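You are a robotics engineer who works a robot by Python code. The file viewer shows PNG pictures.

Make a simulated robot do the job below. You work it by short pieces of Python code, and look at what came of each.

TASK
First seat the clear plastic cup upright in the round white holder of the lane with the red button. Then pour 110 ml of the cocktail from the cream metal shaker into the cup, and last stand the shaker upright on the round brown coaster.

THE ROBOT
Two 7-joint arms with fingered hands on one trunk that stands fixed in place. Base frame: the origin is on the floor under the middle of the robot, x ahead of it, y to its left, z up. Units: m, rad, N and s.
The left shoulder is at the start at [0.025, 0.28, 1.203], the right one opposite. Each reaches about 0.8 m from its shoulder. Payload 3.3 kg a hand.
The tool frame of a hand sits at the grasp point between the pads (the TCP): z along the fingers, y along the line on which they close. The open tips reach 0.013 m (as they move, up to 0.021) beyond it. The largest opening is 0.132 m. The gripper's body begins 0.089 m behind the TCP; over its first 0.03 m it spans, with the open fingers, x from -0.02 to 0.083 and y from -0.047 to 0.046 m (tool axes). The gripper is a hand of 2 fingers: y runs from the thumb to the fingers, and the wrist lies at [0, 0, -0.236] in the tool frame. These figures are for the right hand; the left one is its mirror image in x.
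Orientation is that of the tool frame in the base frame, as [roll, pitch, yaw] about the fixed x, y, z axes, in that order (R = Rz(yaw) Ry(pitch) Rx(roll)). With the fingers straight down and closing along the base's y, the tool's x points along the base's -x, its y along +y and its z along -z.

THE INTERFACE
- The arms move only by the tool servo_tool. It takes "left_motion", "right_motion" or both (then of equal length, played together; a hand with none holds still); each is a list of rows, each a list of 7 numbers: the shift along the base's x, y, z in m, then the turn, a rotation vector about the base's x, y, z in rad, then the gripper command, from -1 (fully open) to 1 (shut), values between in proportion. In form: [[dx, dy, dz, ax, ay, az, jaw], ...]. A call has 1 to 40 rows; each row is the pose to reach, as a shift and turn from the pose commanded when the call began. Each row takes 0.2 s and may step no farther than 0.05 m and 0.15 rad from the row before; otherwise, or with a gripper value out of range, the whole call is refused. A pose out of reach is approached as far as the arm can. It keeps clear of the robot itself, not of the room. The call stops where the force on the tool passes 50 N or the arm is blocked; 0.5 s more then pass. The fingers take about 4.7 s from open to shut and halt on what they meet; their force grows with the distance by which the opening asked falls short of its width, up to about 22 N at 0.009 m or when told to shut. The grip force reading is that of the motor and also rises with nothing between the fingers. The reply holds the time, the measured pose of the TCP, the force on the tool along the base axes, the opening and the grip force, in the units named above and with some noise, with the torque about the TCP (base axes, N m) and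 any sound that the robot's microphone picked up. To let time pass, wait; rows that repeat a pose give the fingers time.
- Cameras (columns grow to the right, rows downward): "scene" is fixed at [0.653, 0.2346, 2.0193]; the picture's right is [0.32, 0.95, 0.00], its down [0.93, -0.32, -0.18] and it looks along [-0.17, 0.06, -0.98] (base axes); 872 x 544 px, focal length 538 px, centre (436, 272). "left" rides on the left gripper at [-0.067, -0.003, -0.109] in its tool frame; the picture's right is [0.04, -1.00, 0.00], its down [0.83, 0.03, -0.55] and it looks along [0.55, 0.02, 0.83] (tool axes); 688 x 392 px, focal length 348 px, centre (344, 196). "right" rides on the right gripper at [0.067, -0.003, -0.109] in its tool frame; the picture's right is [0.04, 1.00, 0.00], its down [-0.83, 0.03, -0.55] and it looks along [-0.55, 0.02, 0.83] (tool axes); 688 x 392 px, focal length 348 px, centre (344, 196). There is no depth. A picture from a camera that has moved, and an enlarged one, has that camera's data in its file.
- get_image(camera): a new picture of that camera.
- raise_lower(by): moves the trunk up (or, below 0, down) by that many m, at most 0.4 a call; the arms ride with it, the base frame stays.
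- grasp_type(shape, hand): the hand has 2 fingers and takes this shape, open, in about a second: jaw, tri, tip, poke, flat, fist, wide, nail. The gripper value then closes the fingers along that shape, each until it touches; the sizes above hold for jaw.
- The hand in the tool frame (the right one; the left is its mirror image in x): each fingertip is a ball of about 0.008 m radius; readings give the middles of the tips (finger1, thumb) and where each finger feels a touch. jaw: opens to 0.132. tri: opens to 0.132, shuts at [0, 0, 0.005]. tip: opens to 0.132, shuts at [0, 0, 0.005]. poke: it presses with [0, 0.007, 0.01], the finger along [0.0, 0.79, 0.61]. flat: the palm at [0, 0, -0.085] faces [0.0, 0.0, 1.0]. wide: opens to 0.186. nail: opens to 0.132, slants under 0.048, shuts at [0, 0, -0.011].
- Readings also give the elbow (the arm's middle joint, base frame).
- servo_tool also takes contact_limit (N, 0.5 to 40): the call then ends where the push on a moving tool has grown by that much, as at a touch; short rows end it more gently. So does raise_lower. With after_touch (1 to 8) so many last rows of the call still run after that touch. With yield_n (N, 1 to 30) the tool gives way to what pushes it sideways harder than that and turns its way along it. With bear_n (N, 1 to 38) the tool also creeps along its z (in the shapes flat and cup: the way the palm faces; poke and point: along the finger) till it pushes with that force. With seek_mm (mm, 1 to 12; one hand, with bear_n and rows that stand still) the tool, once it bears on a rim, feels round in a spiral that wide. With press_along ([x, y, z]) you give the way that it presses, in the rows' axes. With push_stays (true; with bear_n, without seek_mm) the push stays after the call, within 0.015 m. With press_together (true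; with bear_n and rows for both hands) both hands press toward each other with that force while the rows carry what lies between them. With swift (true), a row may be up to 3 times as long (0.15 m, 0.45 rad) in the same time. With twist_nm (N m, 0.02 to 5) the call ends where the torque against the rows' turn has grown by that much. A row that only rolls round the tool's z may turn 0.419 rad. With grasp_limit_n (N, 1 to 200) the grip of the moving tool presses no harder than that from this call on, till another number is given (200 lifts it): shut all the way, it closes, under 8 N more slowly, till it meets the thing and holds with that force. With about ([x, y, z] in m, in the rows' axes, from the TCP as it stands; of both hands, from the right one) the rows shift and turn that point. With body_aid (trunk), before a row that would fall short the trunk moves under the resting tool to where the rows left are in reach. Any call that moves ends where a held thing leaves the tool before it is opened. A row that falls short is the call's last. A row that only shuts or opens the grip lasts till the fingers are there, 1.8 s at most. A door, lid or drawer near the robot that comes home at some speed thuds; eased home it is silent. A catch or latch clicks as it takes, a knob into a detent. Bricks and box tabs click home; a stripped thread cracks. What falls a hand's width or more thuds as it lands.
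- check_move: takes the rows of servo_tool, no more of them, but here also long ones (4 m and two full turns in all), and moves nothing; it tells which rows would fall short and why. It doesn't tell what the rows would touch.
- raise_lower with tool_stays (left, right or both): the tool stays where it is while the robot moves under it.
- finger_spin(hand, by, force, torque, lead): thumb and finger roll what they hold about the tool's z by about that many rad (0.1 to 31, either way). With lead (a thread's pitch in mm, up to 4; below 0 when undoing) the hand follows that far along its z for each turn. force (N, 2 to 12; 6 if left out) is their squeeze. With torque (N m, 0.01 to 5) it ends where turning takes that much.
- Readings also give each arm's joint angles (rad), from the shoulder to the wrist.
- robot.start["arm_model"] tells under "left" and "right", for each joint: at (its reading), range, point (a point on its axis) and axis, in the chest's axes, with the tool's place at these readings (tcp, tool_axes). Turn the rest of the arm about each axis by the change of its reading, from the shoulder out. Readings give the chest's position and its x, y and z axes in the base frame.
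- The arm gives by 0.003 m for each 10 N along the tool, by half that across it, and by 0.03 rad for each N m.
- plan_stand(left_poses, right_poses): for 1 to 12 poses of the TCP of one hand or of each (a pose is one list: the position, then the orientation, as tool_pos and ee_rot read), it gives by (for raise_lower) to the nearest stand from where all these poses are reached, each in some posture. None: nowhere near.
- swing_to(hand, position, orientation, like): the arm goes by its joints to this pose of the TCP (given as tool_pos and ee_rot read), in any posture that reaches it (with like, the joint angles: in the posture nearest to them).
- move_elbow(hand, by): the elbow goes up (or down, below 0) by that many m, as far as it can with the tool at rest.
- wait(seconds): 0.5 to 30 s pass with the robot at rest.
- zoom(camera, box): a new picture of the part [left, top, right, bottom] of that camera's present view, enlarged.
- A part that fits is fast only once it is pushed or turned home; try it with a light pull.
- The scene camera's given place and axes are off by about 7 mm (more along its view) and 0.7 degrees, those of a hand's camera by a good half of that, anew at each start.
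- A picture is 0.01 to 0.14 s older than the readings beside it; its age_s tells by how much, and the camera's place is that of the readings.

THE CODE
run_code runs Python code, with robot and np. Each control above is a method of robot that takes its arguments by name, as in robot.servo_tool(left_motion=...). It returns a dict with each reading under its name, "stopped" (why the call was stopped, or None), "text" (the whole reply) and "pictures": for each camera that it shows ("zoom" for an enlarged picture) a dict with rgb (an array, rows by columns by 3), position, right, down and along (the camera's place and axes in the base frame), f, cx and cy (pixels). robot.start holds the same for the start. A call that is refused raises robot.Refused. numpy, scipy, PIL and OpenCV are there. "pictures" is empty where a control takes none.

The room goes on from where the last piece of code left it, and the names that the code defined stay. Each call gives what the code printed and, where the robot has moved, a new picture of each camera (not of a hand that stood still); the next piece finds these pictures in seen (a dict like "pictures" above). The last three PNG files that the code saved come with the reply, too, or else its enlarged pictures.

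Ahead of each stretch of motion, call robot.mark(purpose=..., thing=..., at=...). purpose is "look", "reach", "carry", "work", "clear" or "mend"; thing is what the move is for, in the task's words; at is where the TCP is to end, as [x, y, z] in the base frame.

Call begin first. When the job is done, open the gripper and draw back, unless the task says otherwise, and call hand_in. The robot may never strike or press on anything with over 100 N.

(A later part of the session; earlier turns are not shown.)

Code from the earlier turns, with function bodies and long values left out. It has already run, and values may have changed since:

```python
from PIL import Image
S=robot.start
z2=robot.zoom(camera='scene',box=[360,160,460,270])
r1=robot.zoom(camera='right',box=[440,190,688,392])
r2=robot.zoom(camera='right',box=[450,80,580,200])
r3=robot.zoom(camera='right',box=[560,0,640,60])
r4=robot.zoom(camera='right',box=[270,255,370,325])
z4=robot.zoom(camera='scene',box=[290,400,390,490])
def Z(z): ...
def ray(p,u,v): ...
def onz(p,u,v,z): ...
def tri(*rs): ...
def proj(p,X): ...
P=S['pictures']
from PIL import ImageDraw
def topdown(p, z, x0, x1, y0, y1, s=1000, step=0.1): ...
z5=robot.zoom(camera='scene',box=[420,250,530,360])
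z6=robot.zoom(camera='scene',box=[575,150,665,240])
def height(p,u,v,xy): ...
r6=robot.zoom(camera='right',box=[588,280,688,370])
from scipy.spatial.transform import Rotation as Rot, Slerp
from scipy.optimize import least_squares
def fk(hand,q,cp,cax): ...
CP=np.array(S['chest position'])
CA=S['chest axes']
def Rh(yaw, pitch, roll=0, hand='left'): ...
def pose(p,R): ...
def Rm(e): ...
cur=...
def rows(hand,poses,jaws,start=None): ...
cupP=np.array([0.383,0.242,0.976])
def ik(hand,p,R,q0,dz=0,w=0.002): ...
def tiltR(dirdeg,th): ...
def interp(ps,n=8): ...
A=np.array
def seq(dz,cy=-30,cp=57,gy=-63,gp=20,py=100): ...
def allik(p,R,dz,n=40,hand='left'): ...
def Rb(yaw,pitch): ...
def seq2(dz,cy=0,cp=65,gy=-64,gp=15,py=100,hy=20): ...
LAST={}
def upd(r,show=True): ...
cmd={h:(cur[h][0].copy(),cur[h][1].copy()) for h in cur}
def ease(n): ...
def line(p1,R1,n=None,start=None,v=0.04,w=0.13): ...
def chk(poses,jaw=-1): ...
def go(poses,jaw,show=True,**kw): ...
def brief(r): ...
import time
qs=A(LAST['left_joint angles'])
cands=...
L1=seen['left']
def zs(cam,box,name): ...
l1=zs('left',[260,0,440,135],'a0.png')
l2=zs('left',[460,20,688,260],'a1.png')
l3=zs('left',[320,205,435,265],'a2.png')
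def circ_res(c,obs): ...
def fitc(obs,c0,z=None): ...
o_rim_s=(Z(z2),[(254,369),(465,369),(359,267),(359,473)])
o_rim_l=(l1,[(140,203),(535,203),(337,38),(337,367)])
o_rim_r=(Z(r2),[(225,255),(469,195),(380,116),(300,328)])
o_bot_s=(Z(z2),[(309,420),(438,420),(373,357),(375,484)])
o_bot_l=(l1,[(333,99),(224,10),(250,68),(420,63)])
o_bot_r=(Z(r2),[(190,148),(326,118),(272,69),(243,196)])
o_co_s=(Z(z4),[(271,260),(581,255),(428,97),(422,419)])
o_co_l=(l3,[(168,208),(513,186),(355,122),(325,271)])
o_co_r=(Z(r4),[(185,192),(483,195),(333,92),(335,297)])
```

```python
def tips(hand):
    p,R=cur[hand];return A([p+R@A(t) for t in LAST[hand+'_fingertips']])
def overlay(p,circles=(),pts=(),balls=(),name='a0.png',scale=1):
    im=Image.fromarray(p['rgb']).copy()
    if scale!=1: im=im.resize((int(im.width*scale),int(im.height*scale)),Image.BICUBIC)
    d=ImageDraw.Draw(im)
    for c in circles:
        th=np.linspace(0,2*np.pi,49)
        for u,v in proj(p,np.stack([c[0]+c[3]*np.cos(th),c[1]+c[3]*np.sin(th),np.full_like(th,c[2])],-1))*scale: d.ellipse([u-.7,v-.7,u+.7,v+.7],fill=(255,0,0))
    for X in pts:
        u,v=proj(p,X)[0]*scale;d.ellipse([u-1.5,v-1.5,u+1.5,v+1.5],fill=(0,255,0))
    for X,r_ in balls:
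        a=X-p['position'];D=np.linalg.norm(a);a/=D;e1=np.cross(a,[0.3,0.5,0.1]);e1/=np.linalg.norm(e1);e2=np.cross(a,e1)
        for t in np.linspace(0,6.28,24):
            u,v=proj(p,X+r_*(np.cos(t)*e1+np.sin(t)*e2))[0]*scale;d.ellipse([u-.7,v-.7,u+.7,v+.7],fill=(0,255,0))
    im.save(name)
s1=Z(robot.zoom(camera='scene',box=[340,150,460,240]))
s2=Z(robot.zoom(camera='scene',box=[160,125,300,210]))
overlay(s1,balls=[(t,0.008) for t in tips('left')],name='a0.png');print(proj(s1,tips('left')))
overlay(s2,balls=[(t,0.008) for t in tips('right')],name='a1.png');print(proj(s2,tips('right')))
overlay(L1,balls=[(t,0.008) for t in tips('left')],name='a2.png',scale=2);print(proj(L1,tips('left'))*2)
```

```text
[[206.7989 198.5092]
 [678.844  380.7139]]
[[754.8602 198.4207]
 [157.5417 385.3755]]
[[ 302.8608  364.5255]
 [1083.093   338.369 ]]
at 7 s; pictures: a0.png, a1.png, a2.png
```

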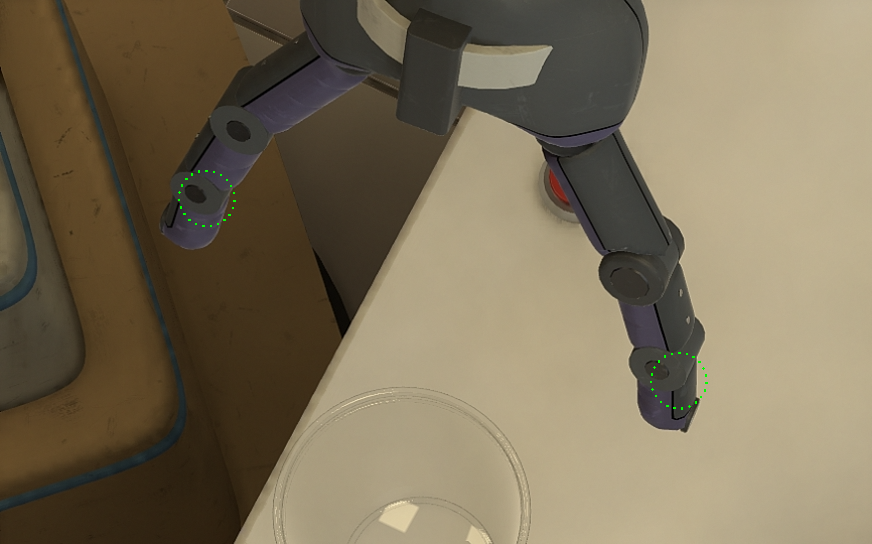

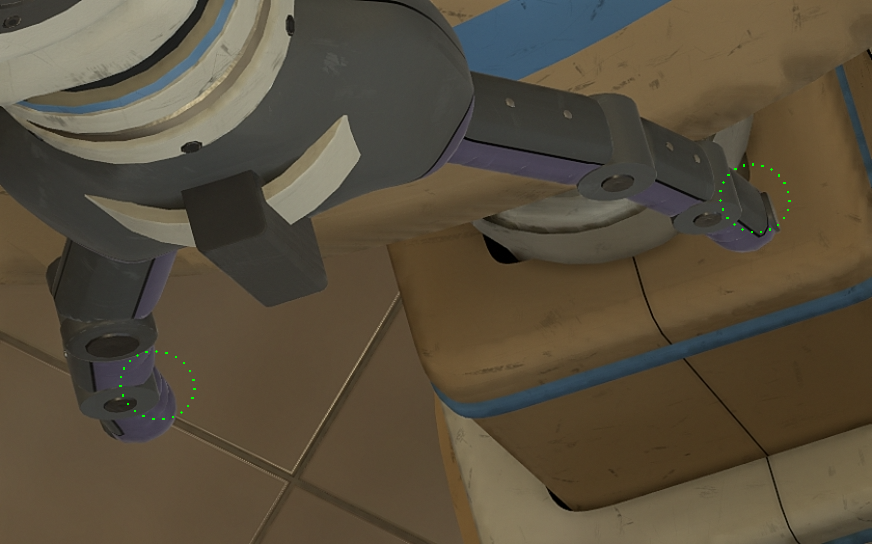

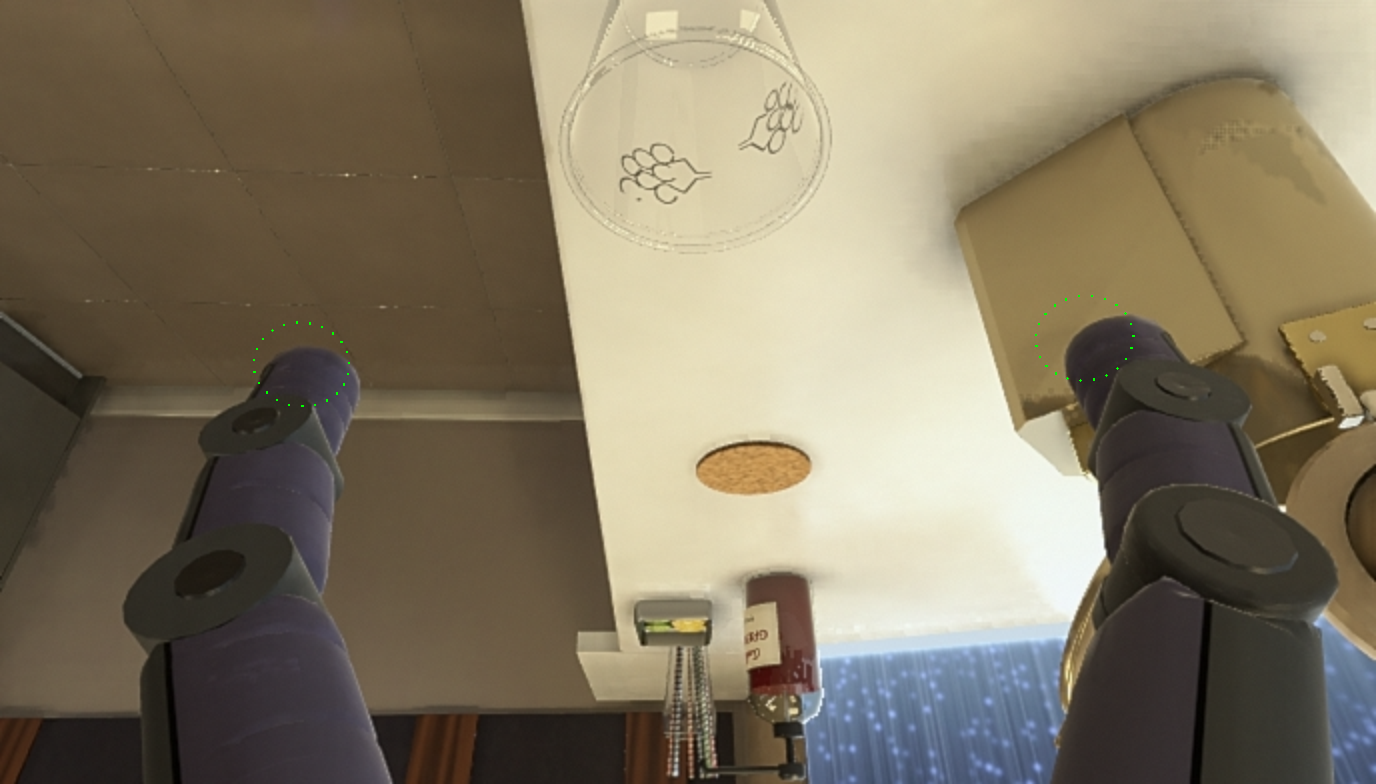

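```python
def corr(p,x):
    B=np.stack([p['right'],p['down'],p['along']],1)
    B2=B@Rot.from_rotvec(x[3:6]).as_matrix()
    q=dict(p);q['position']=A(p['position'])+B@x[:3];q['right'],q['down'],q['along']=B2.T
    return q
def cres(c,p,pts):
    # radial miss in the circle's plane, scaled to an angle
    out=[]
    for u,v in pts:
        f=lambda u,v: np.linalg.norm(onz(p,u,v,c[2])[:2]-c[:2])-c[3]
        e=f(u,v);g=np.hypot(f(u+1,v)-e,f(u,v+1)-e)
        out.append(e/g/p['f'])
    return out
tl,tr=tips('left'),tips('right')
tr0=A([A(S['right_tool_pos'])+Rm(S['right_ee_rot'])@A(t) for t in S['right_fingertips']])
KN=[('s',s1,tl[0],(190,222),0.0012),('s',s1,tl[1],(666,402),0.0012),('s',s2,tr[0],(740,218),0.0012),('s',s2,tr[1],(140,408),0.0012),
    ('l',L1,tl[0],(154.5,194.5),0.008),('l',L1,tl[1],(559,180),0.008),('r',P['right'],tr0[0],(530,183),0.01),('r',P['right'],tr0[1],(140,170),0.01)]
CI={'rim':([0.385,0.243,1.005,0.042],[('s',)+o_rim_s,('l',)+o_rim_l,('r',)+o_rim_r]),
    'bot':([0.385,0.243,0.915,0.028],[('s',)+o_bot_s,('l',l1,[(333,99),(224,10),(250,68)]),('r',)+o_bot_r]),
    'coaster':([0.727,0.01,0.92,0.05],[('s',)+o_co_s,('l',)+o_co_l,('r',)+o_co_r])}
PT={'red':([0.266,0.339,0.92],[('s',Z(z2),(504,94)),('r',Z(r3),(348,201))]),
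    'purple':([0.07,0.536,0.93],[('s',P['scene'],(481,71)),('l',P['left'],(147.5,165))]),
    'blk_b':([0.556,0.276,0.92],[('l',l2,(349,140)),('r',Z(r1),(284,61))]),
    'blk_t':([0.567,0.27,1.04],[('l',l2,(396,321)),('r',Z(r1),(328,183))]),
    'tab':([0.514,0.371,1.176],[('r',Z(r6),(655,347)),('s',Z(z5),(503,37))])}
def BA():
    ci=list(CI);pt=list(PT);cams='slr'
    x0=np.r_[np.zeros(18),np.concatenate([CI[k][0] for k in ci]),np.concatenate([PT[k][0] for k in pt])]
    sg=np.r_[[.005,.005,.008],[.008]*3,[.003,.003,.004],[.005]*3,[.003,.003,.004],[.005]*3]
    sig={'s':0.0006,'l':0.002,'r':0.002}
    def f(x):
        C=lambda c,p:corr(p,x[6*cams.index(c):6*cams.index(c)+6])
        r=list(x[:18]/sg)
        for c,p,X,uv,s in KN: r+=list((proj(C(c,p),X)[0]-uv)/p['f']/s)
        for i,k in enumerate(ci):
            for c,p,pts in CI[k][1]: r+=list(A(cres(x[18+4*i:22+4*i],C(c,p),pts))/sig[c])
        o=18+4*len(ci)
        for i,k in enumerate(pt):
            for c,p,uv in PT[k][1]: r+=list((proj(C(c,p),x[o+3*i:o+3*i+3])[0]-uv)/p['f']/sig[c]/1.5)
        return A(r)
    s=least_squares(f,x0,x_scale=0.01,loss='soft_l1')
    sd=np.sqrt(np.diag(np.linalg.inv(s.jac.T@s.jac)))
    out={c:s.x[6*i:6*i+6] for i,c in enumerate(cams)}
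    for i,k in enumerate(ci): out[k]=s.x[18+4*i:22+4*i];print(k,out[k],sd[18+4*i:22+4*i])
    o=18+4*len(ci)
    for i,k in enumerate(pt): out[k]=s.x[o+3*i:o+3*i+3];print(k,out[k],sd[o+3*i:o+3*i+3])
    print({c:out[c] for c in cams},'max res',np.abs(s.fun).max(),'rms',s.fun.std())
    return out
CAL=BA()
CS=lambda p:corr(p,CAL['s']);CL=lambda p:corr(p,CAL['l'])
```

```text
rim [0.382  0.246  1.0075 0.0414] [0.0007 0.0007 0.0013 0.0003]
bot [0.3817 0.2455 0.9205 0.0275] [0.0009 0.0008 0.0019 0.0003]
coaster [0.7214 0.0144 0.9243 0.0499] [0.0018 0.0015 0.0023 0.0003]
red [0.2644 0.3433 0.9266] [0.0012 0.0015 0.0032]
purple [0.0639 0.5449 0.9203] [0.004  0.0038 0.0075]
blk_b [0.5501 0.2763 0.9237] [0.0029 0.0013 0.0031]
blk_t [0.5619 0.2699 1.043 ] [0.0029 0.0012 0.002 ]
tab [0.512  0.3739 1.1805] [0.0012 0.0012 0.0018]
{'s': array([ 0.0011, -0.0012,  0.0021,  0.005 ,  0.0026,  0.0003]), 'l': array([-0.0033, -0.004 ,  0.0039,  0.0026, -0.0012,  0.0003]), 'r': array([ 0.0025,  0.0016, -0.0011, -0.0008,  0.0026,  0.0005])} max res 1.3254352740421373 rms 0.45143170401342586
at 7 s; pictures: none, as the robot has not moved
```

```python
cupG=A([0.380,0.2472,0.988])
robot.mark(purpose='reach',thing='clear plastic cup',at=[float(a) for a in cupG])
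r=upd(robot.raise_lower(by=-0.09),False);brief(r)
cmd={h:(cur[h][0].copy(),cur[h][1].copy()) for h in cur}
Rc=Rb(-32,60)
path=line(cupG,Rc,n=6)
if chk(path): r=go(path,list(np.linspace(-1,-0.5,7)[1:]))
```

```text
t: 8.9
left_tool_pos: [0.3541, 0.2711, 1.0283]
left_ee_rot: [3.14, -0.437, -0.695]
left_contact_force: [0.7, -0.5, -0.6]
left_torque: [0.0, 0.01, 0.0]
left_width: 0.1319
left_grasp_force: 0.2
left_shape: jaw
left_fingertips: [[-0.001, 0.0735, 0.0052], [0.0001, -0.0748, 0.0062]]
left_joint angles: [2.342, 1.052, -1.517, 2.276, -1.459, 0.469, 0.665]
left_elbow: [0.1585, 0.5187, 1.223]
trunk travel left (down, up): [-0.394, 0.367]
chest position: [0.0152, 0.0018, 1.1112]
chest axes: [[0.9983, -0.0001, -0.0578], [0.0, 1.0, -0.0019], [0.0578, 0.0019, 0.9983]]
every row is in reach
left fingertips at the last pose, as now bent (base frame): [[0.342, 0.184, 0.981], [0.421, 0.31, 0.981]]
t: 10.5
left_tool_pos: [0.3789, 0.2484, 0.9862]
left_ee_rot: [-3.138, -0.521, -0.56]
left_contact_force: [-0.3, -0.1, 0.1]
left_torque: [0.0, 0.0, -0.03]
left_width: 0.0975
left_grasp_force: 0.0
left_shape: jaw
left_fingertips: [[0.0005, 0.0527, 0.0057], [-0.0003, -0.0563, 0.005]]
left_joint angles: [2.363, 1.007, -1.765, 2.389, -1.229, 0.18, 0.916]
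left_elbow: [0.1665, 0.5109, 1.2301]
left joints allow a turn about the tool's z of: [3.84, -2.094]
trunk travel left (down, up): [-0.394, 0.367]
chest position: [0.0144, 0.0022, 1.1131]
chest axes: [[0.9983, -0.0001, -0.0575], [0.0, 1.0, -0.002], [0.0575, 0.002, 0.9983]]
at 10 s; pictures: scene, right, left
```

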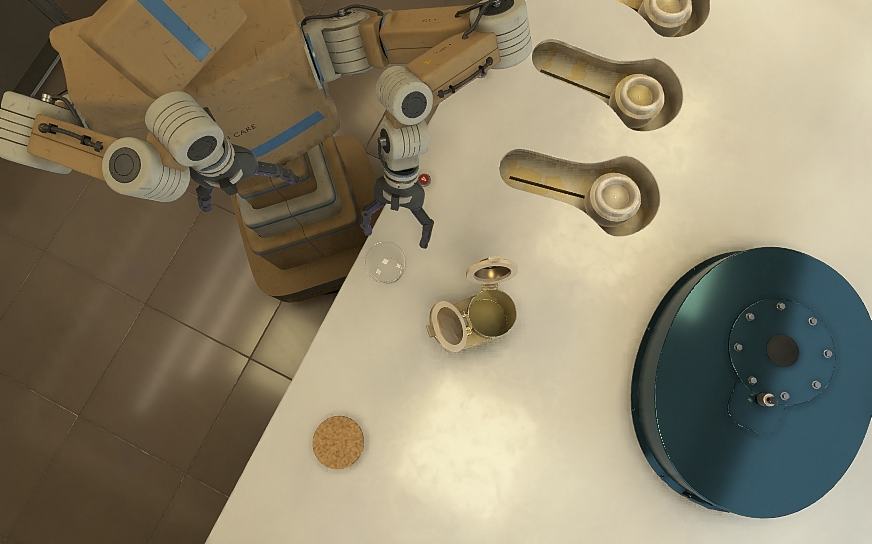

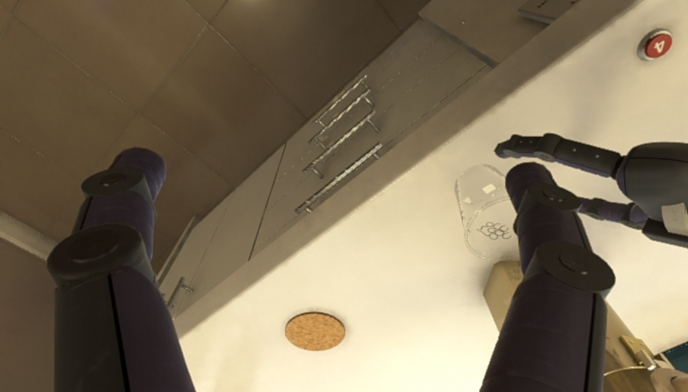

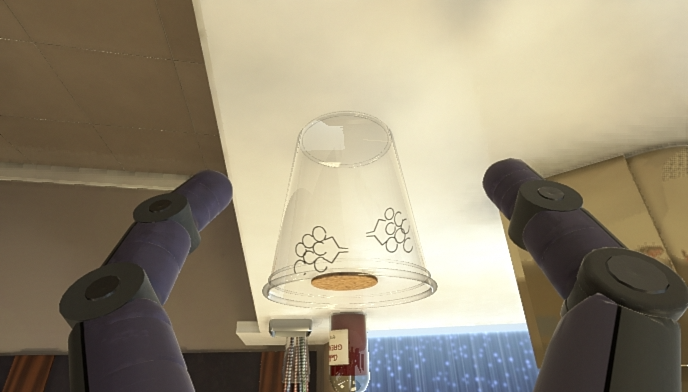

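```python
L2=seen['left'];SC2=seen['scene'];R2=seen['right']
l4=zs('left',[250,100,450,320],'a0.png')
s3=zs('scene',[340,215,440,305],'a1.png')
r7=zs('right',[440,150,530,270],'a2.png')
```

```text
at 10 s; pictures: a0.png, a1.png, a2.png
```

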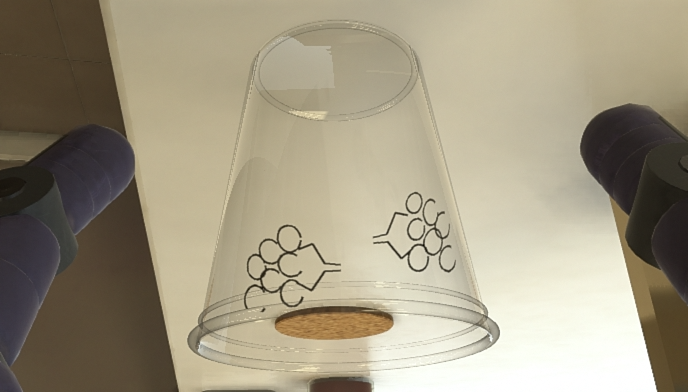

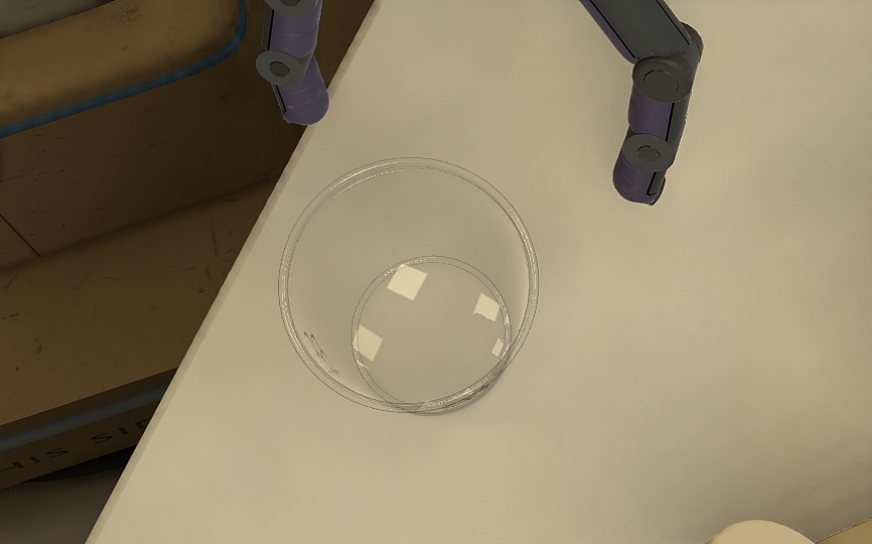

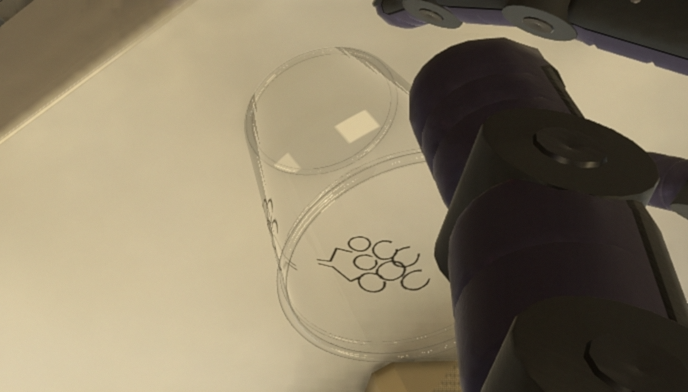

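```python
CI['rim2']=([0.424,0.21,1.008,0.0414],[('s',s3,[(278,285),(539,285),(408,157),(409,412)]),('l',l4,[(187,342),(499,333),(345,372)]),('r',r7,[(276,287),(320,197),(385,363)])])
CI['bot2']=([0.424,0.21,0.92,0.0275],[('s',s3,[(351,335),(512,335),(431,256),(433,415)]),('l',l4,[(254,72),(418,68),(336,20),(336,121)]),('r',r7,[(245,122),(398,97),(335,47),(308,176)])])
tl=tips('left')
KN+=[('s',s3,tl[0],(303,99),0.0012),('s',s3,tl[1],(638,180),0.0012),('l',l4,tl[0],(96,162),0.008),('l',l4,tl[1],(618,142),0.008)]
CAL=BA()
c=CAL['rim2'];b=CAL['bot2']
overlay(CL(l4),[c,b],name='a0.png',scale=2)
# cup outer profile from the silhouette
def raydist(p,u,v,c):
    o,d=ray(p,u,v);X=height(p,u,v,c);return np.linalg.norm(X[:2]-c[:2]),X[2]
for uv in [(254,68),(418,60),(203,310),(483,305)]: print(raydist(CL(l4),*uv,c))
```

```text
rim [0.3822 0.2468 1.008  0.0414] [0.0006 0.0007 0.0011 0.0002]
bot [0.382  0.2464 0.9208 0.0275] [0.0007 0.0008 0.0016 0.0003]
coaster [0.7219 0.0153 0.9244 0.0499] [0.0015 0.0014 0.002  0.0003]
rim2 [0.4281 0.2138 1.0099 0.0413] [0.0007 0.0006 0.0008 0.0002]
bot2 [0.4283 0.2141 0.9212 0.0276] [0.0008 0.0007 0.001  0.0002]
red [0.2646 0.3442 0.927 ] [0.0011 0.0014 0.0029]
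purple [0.0615 0.5473 0.9158] [0.0037 0.0035 0.0068]
blk_b [0.5504 0.2772 0.924 ] [0.0028 0.0012 0.003 ]
blk_t [0.5622 0.2707 1.0435] [0.0028 0.0012 0.0018]
tab [0.512  0.3743 1.1813] [0.0012 0.0012 0.0015]
{'s': array([-0.0009, -0.0016,  0.0012,  0.0048,  0.0052, -0.0004]), 'l': array([-0.0028, -0.0035,  0.0034,  0.0037, -0.0005,  0.0008]), 'r': array([ 0.0028,  0.002 , -0.0014, -0.001 ,  0.0035,  0.001 ])} max res 2.470458901761001 rms 0.5755146760761154
(np.float64(0.026892057632330716), np.float64(0.9198083270265649))
(np.float64(0.027883686558290197), np.float64(0.9188682941906204))
(np.float64(0.03771450561463878), np.float64(1.0008043394826518))
(np.float64(0.03816077455089452), np.float64(1.0016284377313562))
at 10 s; pictures: a0.png
```

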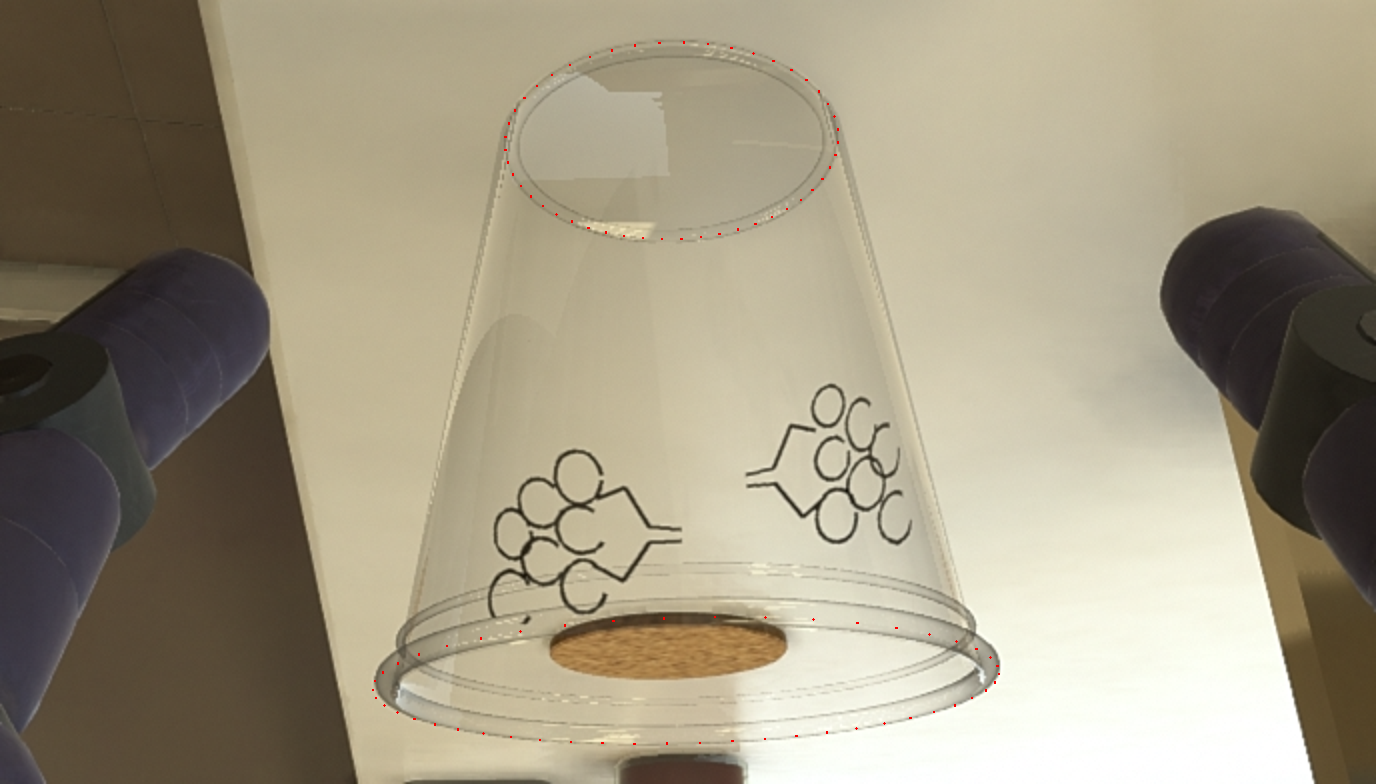

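```python
cupG=A([0.426,0.2150,0.988])
robot.mark(purpose='reach',thing='clear plastic cup',at=[float(a) for a in cupG])
path=line(cupG,Rc,n=5)
r=go(path,-0.5,show=False)
p=CL(r['pictures']['left']) if 'left' in r['pictures'] else CL(robot.get_image(camera='left')['pictures']['left'])
overlay(p,[CAL['rim2'],CAL['bot2']],name='a0.png',scale=1.5);brief(r)
```

```text
t: 12.0
left_tool_pos: [0.4239, 0.2166, 0.9847]
left_ee_rot: [-3.138, -0.521, -0.56]
left_contact_force: [-0.4, 0.5, 0.5]
left_torque: [0.02, 0.0, -0.01]
left_width: 0.0967
left_grasp_force: 0.1
left_shape: jaw
left_fingertips: [[0.0006, 0.0572, 0.0043], [0.0002, -0.0575, 0.0047]]
left_joint angles: [2.271, 0.836, -1.772, 2.194, -1.189, 0.12, 0.874]
left_elbow: [0.2065, 0.4773, 1.2386]
left joints allow a turn about the tool's z of: [3.84, -2.094]
trunk travel left (down, up): [-0.394, 0.367]
chest position: [0.0147, 0.002, 1.113]
chest axes: [[0.9983, -0.0001, -0.0577], [0.0, 1.0, -0.0018], [0.0577, 0.0018, 0.9983]]
at 12 s; pictures: scene, left, a0.png
```

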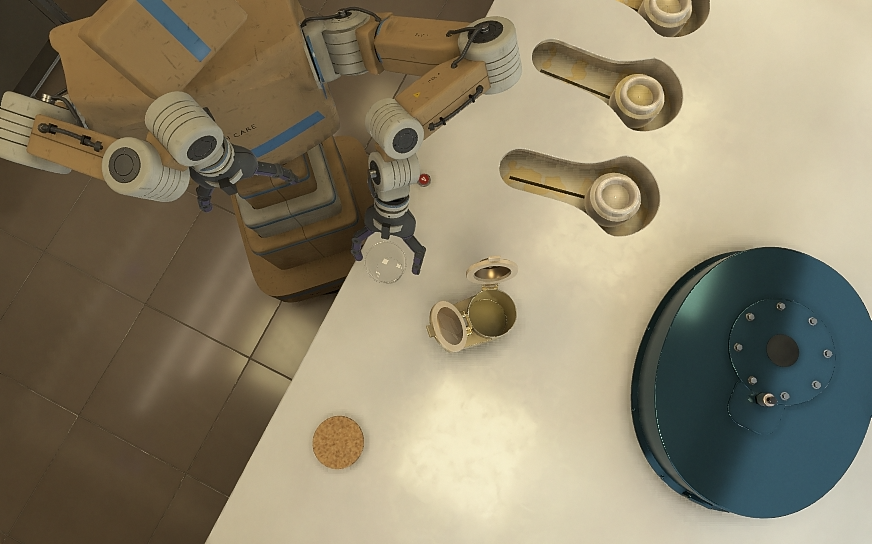

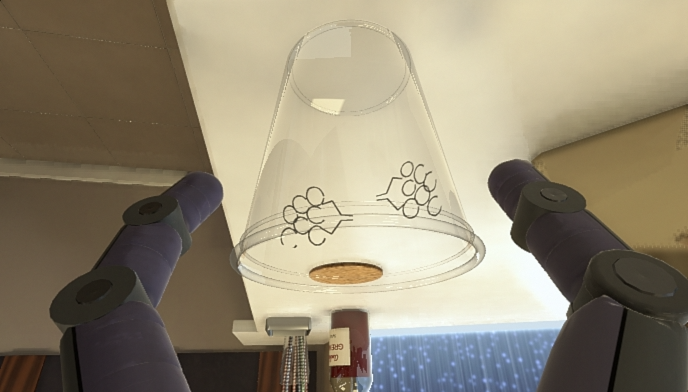

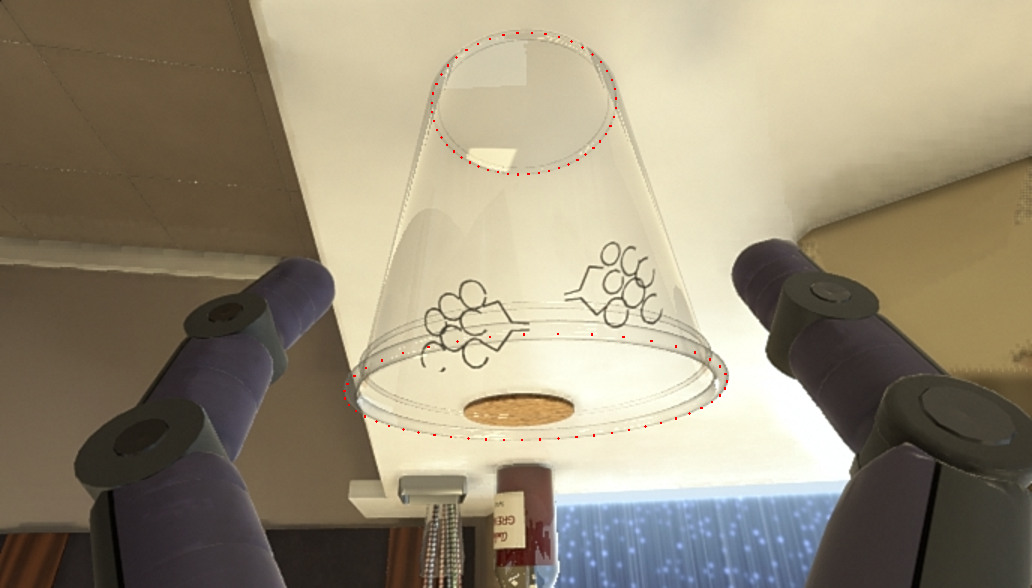

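```python
L3=seen['left']
def sync(): cmd['left']=(cur['left'][0].copy(),cur['left'][1].copy())
sync()
g=(cupG+[0,0,-0.002],cmd['left'][1])
r=go([g]*6,1,grasp_limit_n=4)
```

```text
t: 13.6
left_tool_pos: [0.4263, 0.2149, 0.9852]
left_ee_rot: [-3.138, -0.521, -0.56]
left_contact_force: [0.1, 0.2, -0.7]
left_mean force: [-0.09, -0.03, 0.27]
left_torque: [0.03, -0.03, 0.01]
left_width: 0.0676
left_grasp_force: 3.9
left_shape: jaw
left_fingertips: [[0.0, 0.0394, 0.0052], [0.0004, -0.0446, 0.0048]]
left_touch: [[0.0003, 0.0323, 0.0039], [0.0003, -0.0383, 0.003]]
left_joint angles: [2.269, 0.829, -1.77, 2.182, -1.189, 0.124, 0.871]
left_elbow: [0.2078, 0.4779, 1.2398]
left joints allow a turn about the tool's z of: [3.84, -2.094]
trunk travel left (down, up): [-0.394, 0.367]
chest position: [0.0147, 0.002, 1.113]
chest axes: [[0.9983, -0.0001, -0.0578], [0.0, 1.0, -0.0018], [0.0578, 0.0018, 0.9983]]
at 14 s; pictures: scene, left
```

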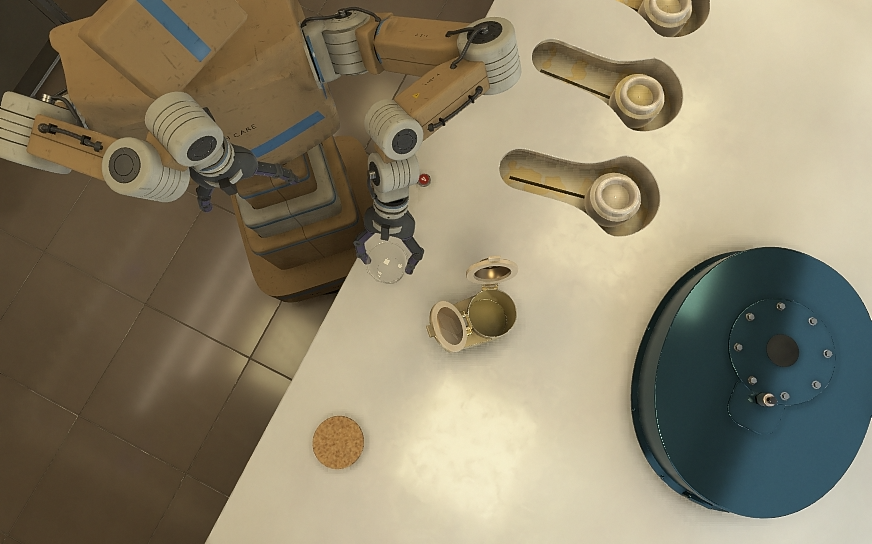

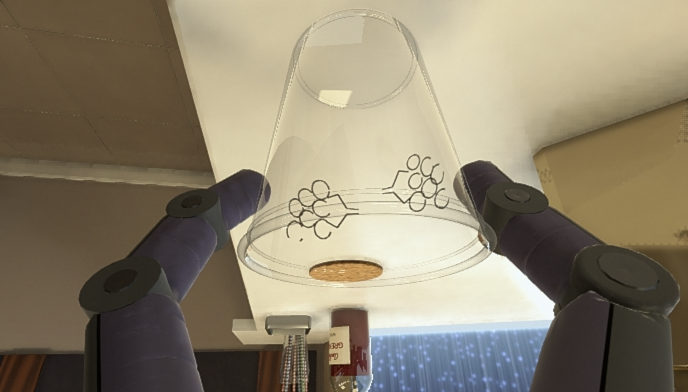

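```python
from scipy.interpolate import BSpline
def trap(n,a=0.25):
    t=np.linspace(0,1,1001);v=np.minimum(1,np.minimum(t,1-t)/a);v=v*v*(3-2*v);s=np.cumsum(v);s/=s[-1]
    return np.interp(np.arange(1,n+1)/n,t,s)
def spline(ctrl,fn,v=0.04,w=0.12,n=None,a=0.25):
    # ctrl: rows of parameters, fn: parameters -> (p,R); even pace with eased ends
    ctrl=A(ctrl,float);k=min(3,len(ctrl)-1)
    kn=np.r_[np.zeros(k),np.linspace(0,1,len(ctrl)-k+1),np.ones(k)];b=BSpline(kn,ctrl,k)
    u=np.linspace(0,1,301);ps=[fn(b(x)) for x in u]
    c=np.r_[0,np.cumsum([np.hypot(np.linalg.norm(q[0]-p[0])/v,Rot.from_matrix(q[1]@p[1].T).magnitude()/w) for p,q in zip(ps[:-1],ps[1:])])]
    n=n or int(np.ceil(c[-1]/(1-a)))
    return [fn(b(x)) for x in np.interp(trap(n,a)*c[-1],c,u)]
fb=lambda c:(A(c[:3]),Rb(c[3],c[4]))
def simulate(path,every=4):
    global CP,CA
    CP=A(LAST['chest position']);CA=LAST['chest axes'];q=A(LAST['left_joint angles'])
    for i,(p,R) in enumerate(path):
        q,e,pts=ik('left',p,R,q,0)
        if i%every==0 or i==len(path)-1: print(i,np.round(p,3),np.round(q,2),round(e,4),'elb',np.round(pts[3],3),'wr',np.round(pts[5],3))
sync()
print(onz(CS(Z(z6)),406,286,0.9),onz(CS(Z(z6)),406,286,0.92))
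p0=cmd['left'][0]
path=spline([[*p0,-32,60],[p0[0]-0.005,p0[1]+0.005,1.04,-32,60],[0.36,0.30,1.05,-15,60],[0.36,0.50,1.05,20,60],[0.376,0.66,1.05,48,60]],fb,v=0.045,w=0.14)
print(len(path));simulate(path)
robot.mark(purpose='carry',thing='clear plastic cup',at=[0.43,0.72,0.97])
if chk(path,1): r=go(path,1)
```

```text
[0.4275 0.7271 0.9   ] [0.4315 0.7183 0.92  ]
20
0 [0.426 0.215 0.987] [ 2.26  0.84 -1.77  2.17 -1.18  0.12  0.85] 0.0 elb [0.209 0.478 1.236] wr [0.326 0.278 1.191]
4 [0.394 0.27  1.042] [ 2.47  0.96 -1.72  2.24 -1.37  0.3   0.98] 0.0 elb [0.162 0.502 1.253] wr [0.285 0.314 1.247]
8 [0.367 0.391 1.049] [ 2.96  1.12 -2.2   2.27 -1.46  0.32  1.07] 0.0011 elb [0.083 0.533 1.251] wr [0.249 0.389 1.253]
12 [0.365 0.517 1.05 ] [ 2.96  0.99 -2.55  1.86 -1.46  0.22  1.01] 0.0375 elb [0.096 0.515 1.275] wr [0.307 0.458 1.253]
16 [0.374 0.636 1.05 ] [ 2.87  1.11 -2.56  1.4  -1.46  0.04  0.82] 0.0392 elb [0.101 0.534 1.241] wr [0.318 0.568 1.244]
19 [0.376 0.66  1.05 ] [ 2.83  1.1  -2.56  1.29 -1.46  0.02  0.8 ] 0.0327 elb [0.106 0.533 1.241] wr [0.319 0.586 1.245]
left hand would fall short: row 10, 11, 12, 13, 14, 15, 16, 17, 18, 19, 20 (row 10: joint 1, 5 at its end (1 is at the shoulder); short by 0.03 m and 0.087 rad; another posture of the arm reaches the last pose; with body_aid the robot looks for a place from which the rows are in reach)
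left fingertips at the last pose, as now bent (base frame): [[0.407, 0.635, 1.048], [0.345, 0.691, 1.047]]
at 14 s; pictures: scene
```

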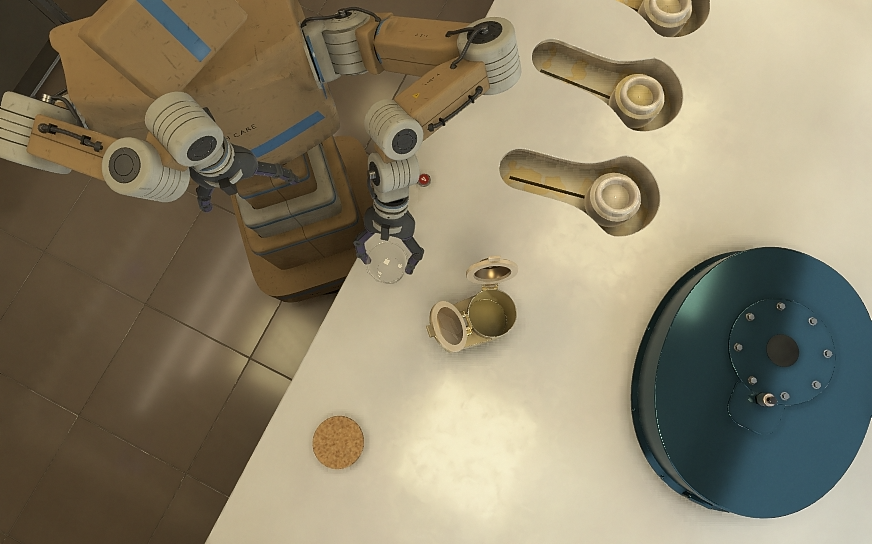

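```python
for pp in ([0.37,0.40,1.03],[0.37,0.52,1.03],[0.36,0.64,1.04],[0.355,0.715,1.04],[0.43,0.72,1.02],[0.43,0.72,0.96]):
    print(pp)
    for yaw in (-30,-15,0,15,30,45):
        q,e,pts=ik('left',A(pp),Rb(yaw,60),A([2.5,1.0,-2.3,1.2,-1.0,0.5,0.3]),0)
        print('   ',yaw,np.round(q,2),round(e,4))
```

```text
[0.37, 0.4, 1.03]
    -30 [ 2.9   1.33 -2.2   2.07 -1.46  0.42  0.26] 0.0
    -15 [ 2.93  1.29 -2.21  2.19 -1.46  0.32  0.64] 0.0001
    0 [ 2.92  1.18 -2.22  2.29 -1.46  0.26  1.02] 0.0001
    15 [ 2.92  1.03 -2.27  2.33 -1.44  0.22  1.4 ] 0.0001
    30 [ 2.87  0.85 -2.29  2.32 -1.43  0.23  1.74] 0.0001
    45 [ 2.81  0.7  -2.3   2.25 -1.46  0.28  2.02] 0.0001
[0.37, 0.52, 1.03]
    -30 [ 2.96  1.23 -2.56  1.46 -1.46  0.54 -0.35] 0.0256
    -15 [ 2.96  1.21 -2.53  1.56 -1.46  0.43 -0.01] 0.0331
    0 [ 2.96  1.19 -2.5   1.73 -1.46  0.28  0.4 ] 0.0363
    15 [ 2.96  1.12 -2.53  1.87 -1.46  0.18  0.82] 0.0332
    30 [ 2.96  1.04 -2.56  1.97 -1.46  0.12  1.2 ] 0.0249
    45 [ 2.91  0.94 -2.56  2.01 -1.46  0.12  1.54] 0.024
[0.36, 0.64, 1.04]
    -30 [ 2.77  1.2  -2.56  0.87 -1.46  0.61 -0.88] 0.0487
    -15 [ 2.85  1.22 -2.56  0.95 -1.46  0.48 -0.58] 0.0417
    0 [ 2.92  1.23 -2.56  1.09 -1.46  0.33 -0.24] 0.0412
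    15 [ 2.95  1.23 -2.56  1.23 -1.46  0.19  0.12] 0.0434
    30 [ 2.92  1.2  -2.56  1.35 -1.46  0.08  0.49] 0.0458
    45 [ 2.86  1.14 -2.56  1.4  -1.46  0.02  0.82] 0.049
[0.355, 0.715, 1.04]
    -30 [ 2.66  1.17 -2.56  0.54 -1.46  0.64 -1.13] 0.0562
    -15 [ 2.7   1.17 -2.56  0.56 -1.46  0.57 -0.89] 0.0369
    0 [ 2.77  1.17 -2.56  0.63 -1.46  0.45 -0.61] 0.0237
    15 [ 2.85  1.19 -2.56  0.79 -1.46  0.28 -0.27] 0.0206
    30 [ 2.89  1.2  -2.56  0.95 -1.46  0.12  0.1 ] 0.0229
    45 [ 2.84  1.17 -2.56  1.04 -1.46  0.02  0.46] 0.0258
[0.43, 0.72, 1.02]
    -30 [ 2.36  1.02 -2.56  0.37 -1.32  0.9  -1.04] 0.0514
    -15 [ 2.36  1.   -2.56  0.36 -1.3   0.85 -0.8 ] 0.0304
    0 [ 2.35  0.97 -2.56  0.35 -1.3   0.79 -0.54] 0.0118
    15 [ 2.49  1.02 -2.56  0.59 -1.26  0.54 -0.17] 0.0001
    30 [ 2.6   1.06 -2.56  0.85 -1.26  0.28  0.22] 0.0
    45 [ 2.58  1.02 -2.56  0.91 -1.29  0.17  0.55] 0.0
[0.43, 0.72, 0.96]
    -30 [ 2.12  1.04 -2.56  0.31 -1.13  1.07 -0.95] 0.0384
    -15 [ 2.14  1.02 -2.56  0.31 -1.13  1.   -0.72] 0.0175
    0 [ 2.26  1.05 -2.56  0.46 -1.12  0.8  -0.42] 0.0003
    15 [ 2.52  1.19 -2.56  0.87 -1.12  0.38 -0.04] 0.0
    30 [ 2.57  1.2  -2.54  1.02 -1.15  0.16  0.3 ] 0.0
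    45 [ 2.51  1.14 -2.51  1.07 -1.2   0.04  0.62] 0.0
at 14 s; pictures: none, as the robot has not moved
```

```python
path=spline([[*p0,-32,60],[p0[0]-0.005,p0[1]+0.005,1.03,-32,60],[0.37,0.30,1.035,-15,54],[0.365,0.50,1.035,15,47],[0.372,0.662,1.035,40,49]],fb,v=0.045,w=0.14)
print(len(path));simulate(path,2)
if chk(path,1): r=go(path,1)
```

```text
19
0 [0.426 0.215 0.987] [ 2.26  0.84 -1.77  2.17 -1.18  0.12  0.85] 0.0 elb [0.209 0.478 1.236] wr [0.326 0.278 1.192]
2 [0.418 0.228 1.015] [ 2.34  0.87 -1.74  2.19 -1.24  0.19  0.89] 0.0 elb [0.193 0.486 1.246] wr [0.313 0.288 1.218]
4 [0.395 0.279 1.032] [ 2.45  1.04 -1.72  2.33 -1.34  0.21  1.02] 0.0 elb [0.152 0.517 1.237] wr [0.273 0.325 1.228]
6 [0.38  0.341 1.034] [ 2.57  1.21 -1.76  2.43 -1.46  0.18  1.08] 0.0 elb [0.112 0.543 1.214] wr [0.24  0.365 1.223]
8 [0.372 0.406 1.035] [ 2.96  1.29 -2.2   2.42 -1.46  0.11  1.08] 0.0071 elb [0.073 0.554 1.208] wr [0.229 0.4   1.217]
10 [0.369 0.473 1.035] [ 2.96  1.24 -2.37  2.26 -1.46 -0.02  1.1 ] 0.0374 elb [0.079 0.549 1.219] wr [0.258 0.421 1.209]
12 [0.368 0.54  1.035] [ 2.96  1.19 -2.51  2.04 -1.46 -0.1   1.06] 0.0509 elb [0.084 0.545 1.227] wr [0.285 0.459 1.209]
14 [0.37  0.607 1.035] [ 2.96  1.23 -2.56  1.75 -1.46 -0.15  0.89] 0.0488 elb [0.082 0.55  1.216] wr [0.3   0.522 1.214]
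16 [0.372 0.653 1.035] [ 2.96  1.27 -2.56  1.57 -1.46 -0.19  0.78] 0.0389 elb [0.079 0.554 1.206] wr [0.299 0.564 1.216]
18 [0.372 0.662 1.035] [ 2.96  1.27 -2.56  1.54 -1.46 -0.2   0.77] 0.0361 elb [0.079 0.554 1.205] wr [0.298 0.571 1.216]
left hand would fall short: row 9, 10, 11, 12, 13, 14, 15, 16, 17, 18, 19 (row 9: joint 1, 5 at its end (1 is at the shoulder); short by 0.007 m and 0.017 rad; another posture of the arm reaches the last pose; with body_aid the robot looks for a place from which the rows are in reach)
left fingertips at the last pose, as now bent (base frame): [[0.4, 0.634, 1.033], [0.346, 0.698, 1.033]]
at 14 s; pictures: scene
```

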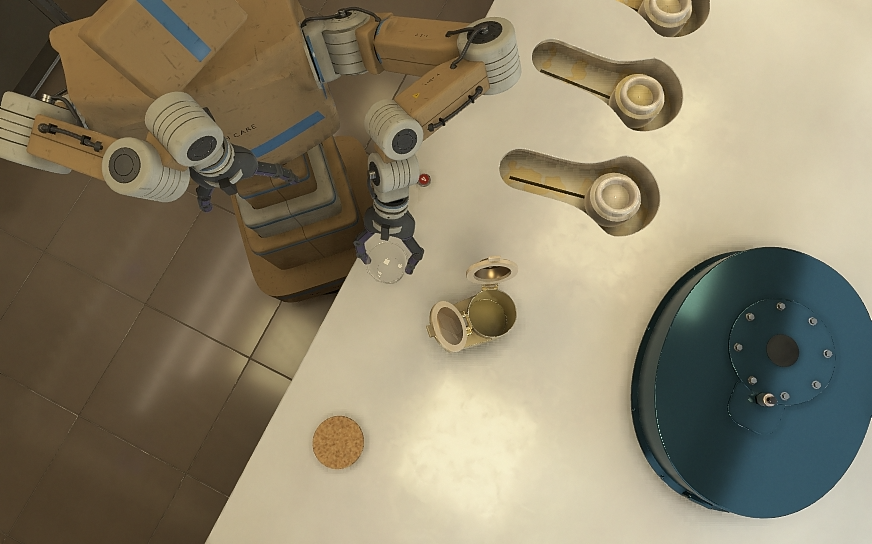

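```python
for x in (0.40,0.43,0.46):
  for y in (0.4,0.47,0.54,0.62):
    print(x,y,[ (yaw,round(float(ik('left',A([x,y,1.025]),Rb(yaw,60),A([2.5,1.0,-2.3,1.6,-1.0,0.3,0.8]),0)[1]),3)) for yaw in (-15,0,15,30,45,60,75)])
```

```text
0.4 0.4 [(-15, 0.0), (0, 0.0), (15, 0.0), (30, 0.0), (45, 0.0), (60, 0.0), (75, 0.0)]
0.4 0.47 [(-15, 0.0), (0, 0.0), (15, 0.0), (30, 0.0), (45, 0.0), (60, 0.0), (75, 0.0)]
0.4 0.54 [(-15, 0.007), (0, 0.011), (15, 0.01), (30, 0.003), (45, 0.005), (60, 0.014), (75, 0.028)]
0.4 0.62 [(-15, 0.002), (0, 0.004), (15, 0.007), (30, 0.008), (45, 0.011), (60, 0.019), (75, 0.031)]
0.43 0.4 [(-15, 0.0), (0, 0.0), (15, 0.0), (30, 0.0), (45, 0.0), (60, 0.0), (75, 0.0)]
0.43 0.47 [(-15, 0.0), (0, 0.0), (15, 0.0), (30, 0.0), (45, 0.0), (60, 0.0), (75, 0.0)]
0.43 0.54 [(-15, 0.0), (0, 0.0), (15, 0.0), (30, 0.0), (45, 0.0), (60, 0.0), (75, 0.012)]
0.43 0.62 [(-15, 0.0), (0, 0.0), (15, 0.0), (30, 0.0), (45, 0.0), (60, 0.0), (75, 0.011)]
0.46 0.4 [(-15, 0.0), (0, 0.0), (15, 0.0), (30, 0.0), (45, 0.0), (60, 0.0), (75, 0.0)]
0.46 0.47 [(-15, 0.0), (0, 0.0), (15, 0.0), (30, 0.0), (45, 0.0), (60, 0.0), (75, 0.0)]
0.46 0.54 [(-15, 0.0), (0, 0.0), (15, 0.0), (30, 0.0), (45, 0.0), (60, 0.0), (75, 0.003)]
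0.46 0.62 [(-15, 0.0), (0, 0.0), (15, 0.0), (30, 0.0), (45, 0.0), (60, 0.0), (75, 0.0)]
at 14 s; pictures: none, as the robot has not moved
```

```python
path=spline([[*p0,-32,60],[p0[0]-0.005,p0[1]+0.005,1.025,-30,60],[0.385,0.30,1.025,-5,60],[0.395,0.42,1.025,20,60],[0.445,0.53,1.028,36,60],[0.44,0.635,1.03,45,60]],fb,v=0.045,w=0.14)
print(len(path));simulate(path,2)
if chk(path,1): r=go(path,1)
```

```text
19
0 [0.426 0.215 0.987] [ 2.26  0.84 -1.77  2.17 -1.18  0.12  0.86] 0.0 elb [0.209 0.478 1.236] wr [0.326 0.278 1.192]
2 [0.42  0.227 1.01 ] [ 2.33  0.85 -1.75  2.18 -1.24  0.18  0.93] 0.0 elb [0.198 0.48  1.248] wr [0.315 0.282 1.215]
4 [0.404 0.266 1.024] [ 2.43  0.9  -1.75  2.26 -1.36  0.21  1.12] 0.0 elb [0.176 0.492 1.254] wr [0.291 0.299 1.229]
6 [0.393 0.315 1.025] [ 2.51  0.97 -1.8   2.31 -1.46  0.2   1.29] 0.0 elb [0.156 0.505 1.254] wr [0.275 0.322 1.23 ]
8 [0.394 0.371 1.025] [ 2.69  1.   -2.05  2.27 -1.46  0.18  1.35] 0.0 elb [0.131 0.512 1.262] wr [0.277 0.352 1.23 ]
10 [0.407 0.431 1.026] [ 2.78  1.01 -2.26  2.12 -1.46  0.13  1.31] 0.0 elb [0.119 0.516 1.263] wr [0.296 0.39  1.23 ]
12 [0.427 0.497 1.027] [ 2.76  1.01 -2.37  1.88 -1.46  0.07  1.21] 0.0 elb [0.122 0.517 1.259] wr [0.325 0.437 1.232]
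14 [0.439 0.571 1.029] [ 2.73  1.01 -2.45  1.59 -1.43  0.05  1.06] 0.0 elb [0.128 0.518 1.254] wr [0.347 0.496 1.233]
16 [0.44  0.624 1.03 ] [ 2.7   1.   -2.5   1.37 -1.4   0.06  0.93] 0.0 elb [0.134 0.517 1.252] wr [0.355 0.542 1.234]
18 [0.44  0.635 1.03 ] [ 2.69  1.   -2.52  1.32 -1.39  0.07  0.9 ] 0.0 elb [0.136 0.516 1.251] wr [0.356 0.551 1.235]
every row is in reach
left fingertips at the last pose, as now bent (base frame): [[0.47, 0.609, 1.028], [0.411, 0.668, 1.027]]
t: 17.7
left_tool_pos: [0.4405, 0.6351, 1.0311]
left_ee_rot: [-3.14, -0.522, 0.784]
left_contact_force: [-0.3, 0.6, -1.3]
left_torque: [-0.01, 0.02, -0.01]
left_width: 0.0655
left_grasp_force: 4.0
left_shape: jaw
left_fingertips: [[0.0003, 0.0381, 0.0054], [0.0003, -0.044, 0.0051]]
left_touch: [[0.0, 0.0318, 0.0037], [0.0006, -0.0377, 0.0029]]
left_joint angles: [2.677, 1.011, -2.452, 1.316, -1.438, 0.04, 0.892]
left_elbow: [0.1359, 0.5175, 1.2496]
left joints allow a turn about the tool's z of: [3.84, -2.094]
trunk travel left (down, up): [-0.394, 0.367]
chest position: [0.0147, 0.002, 1.1123]
chest axes: [[0.9983, -0.0002, -0.0577], [0.0, 1.0, -0.0027], [0.0577, 0.0027, 0.9983]]
at 18 s; pictures: scene, left
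```

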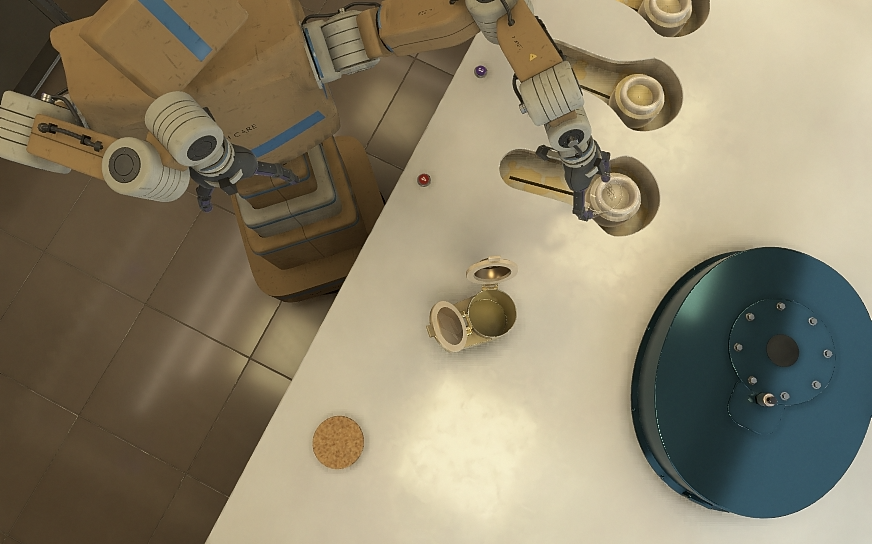

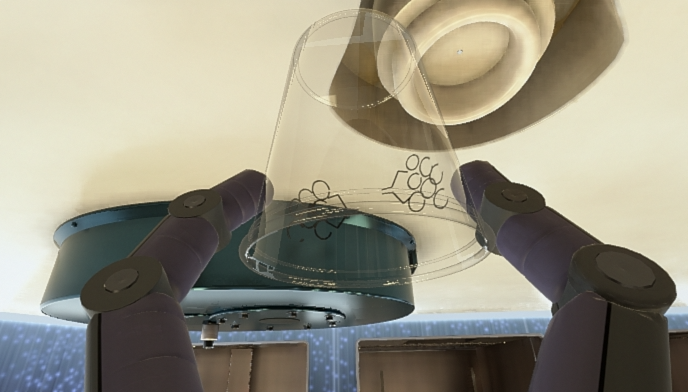

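```python
L5=seen['left']
l5=zs('left',[360,0,570,135],'a0.png')
l6=zs('left',[270,0,450,120],'a1.png')
l7=zs('left',[225,170,505,300],'a2.png')
print(tri(ray(CL(L5),461,50.5),ray(CS(Z(z6)),406,286)))
```

```text
(array([0.4257, 0.73  , 0.8966]), [0.0016, 0.0016])
at 18 s; pictures: a0.png, a1.png, a2.png
```

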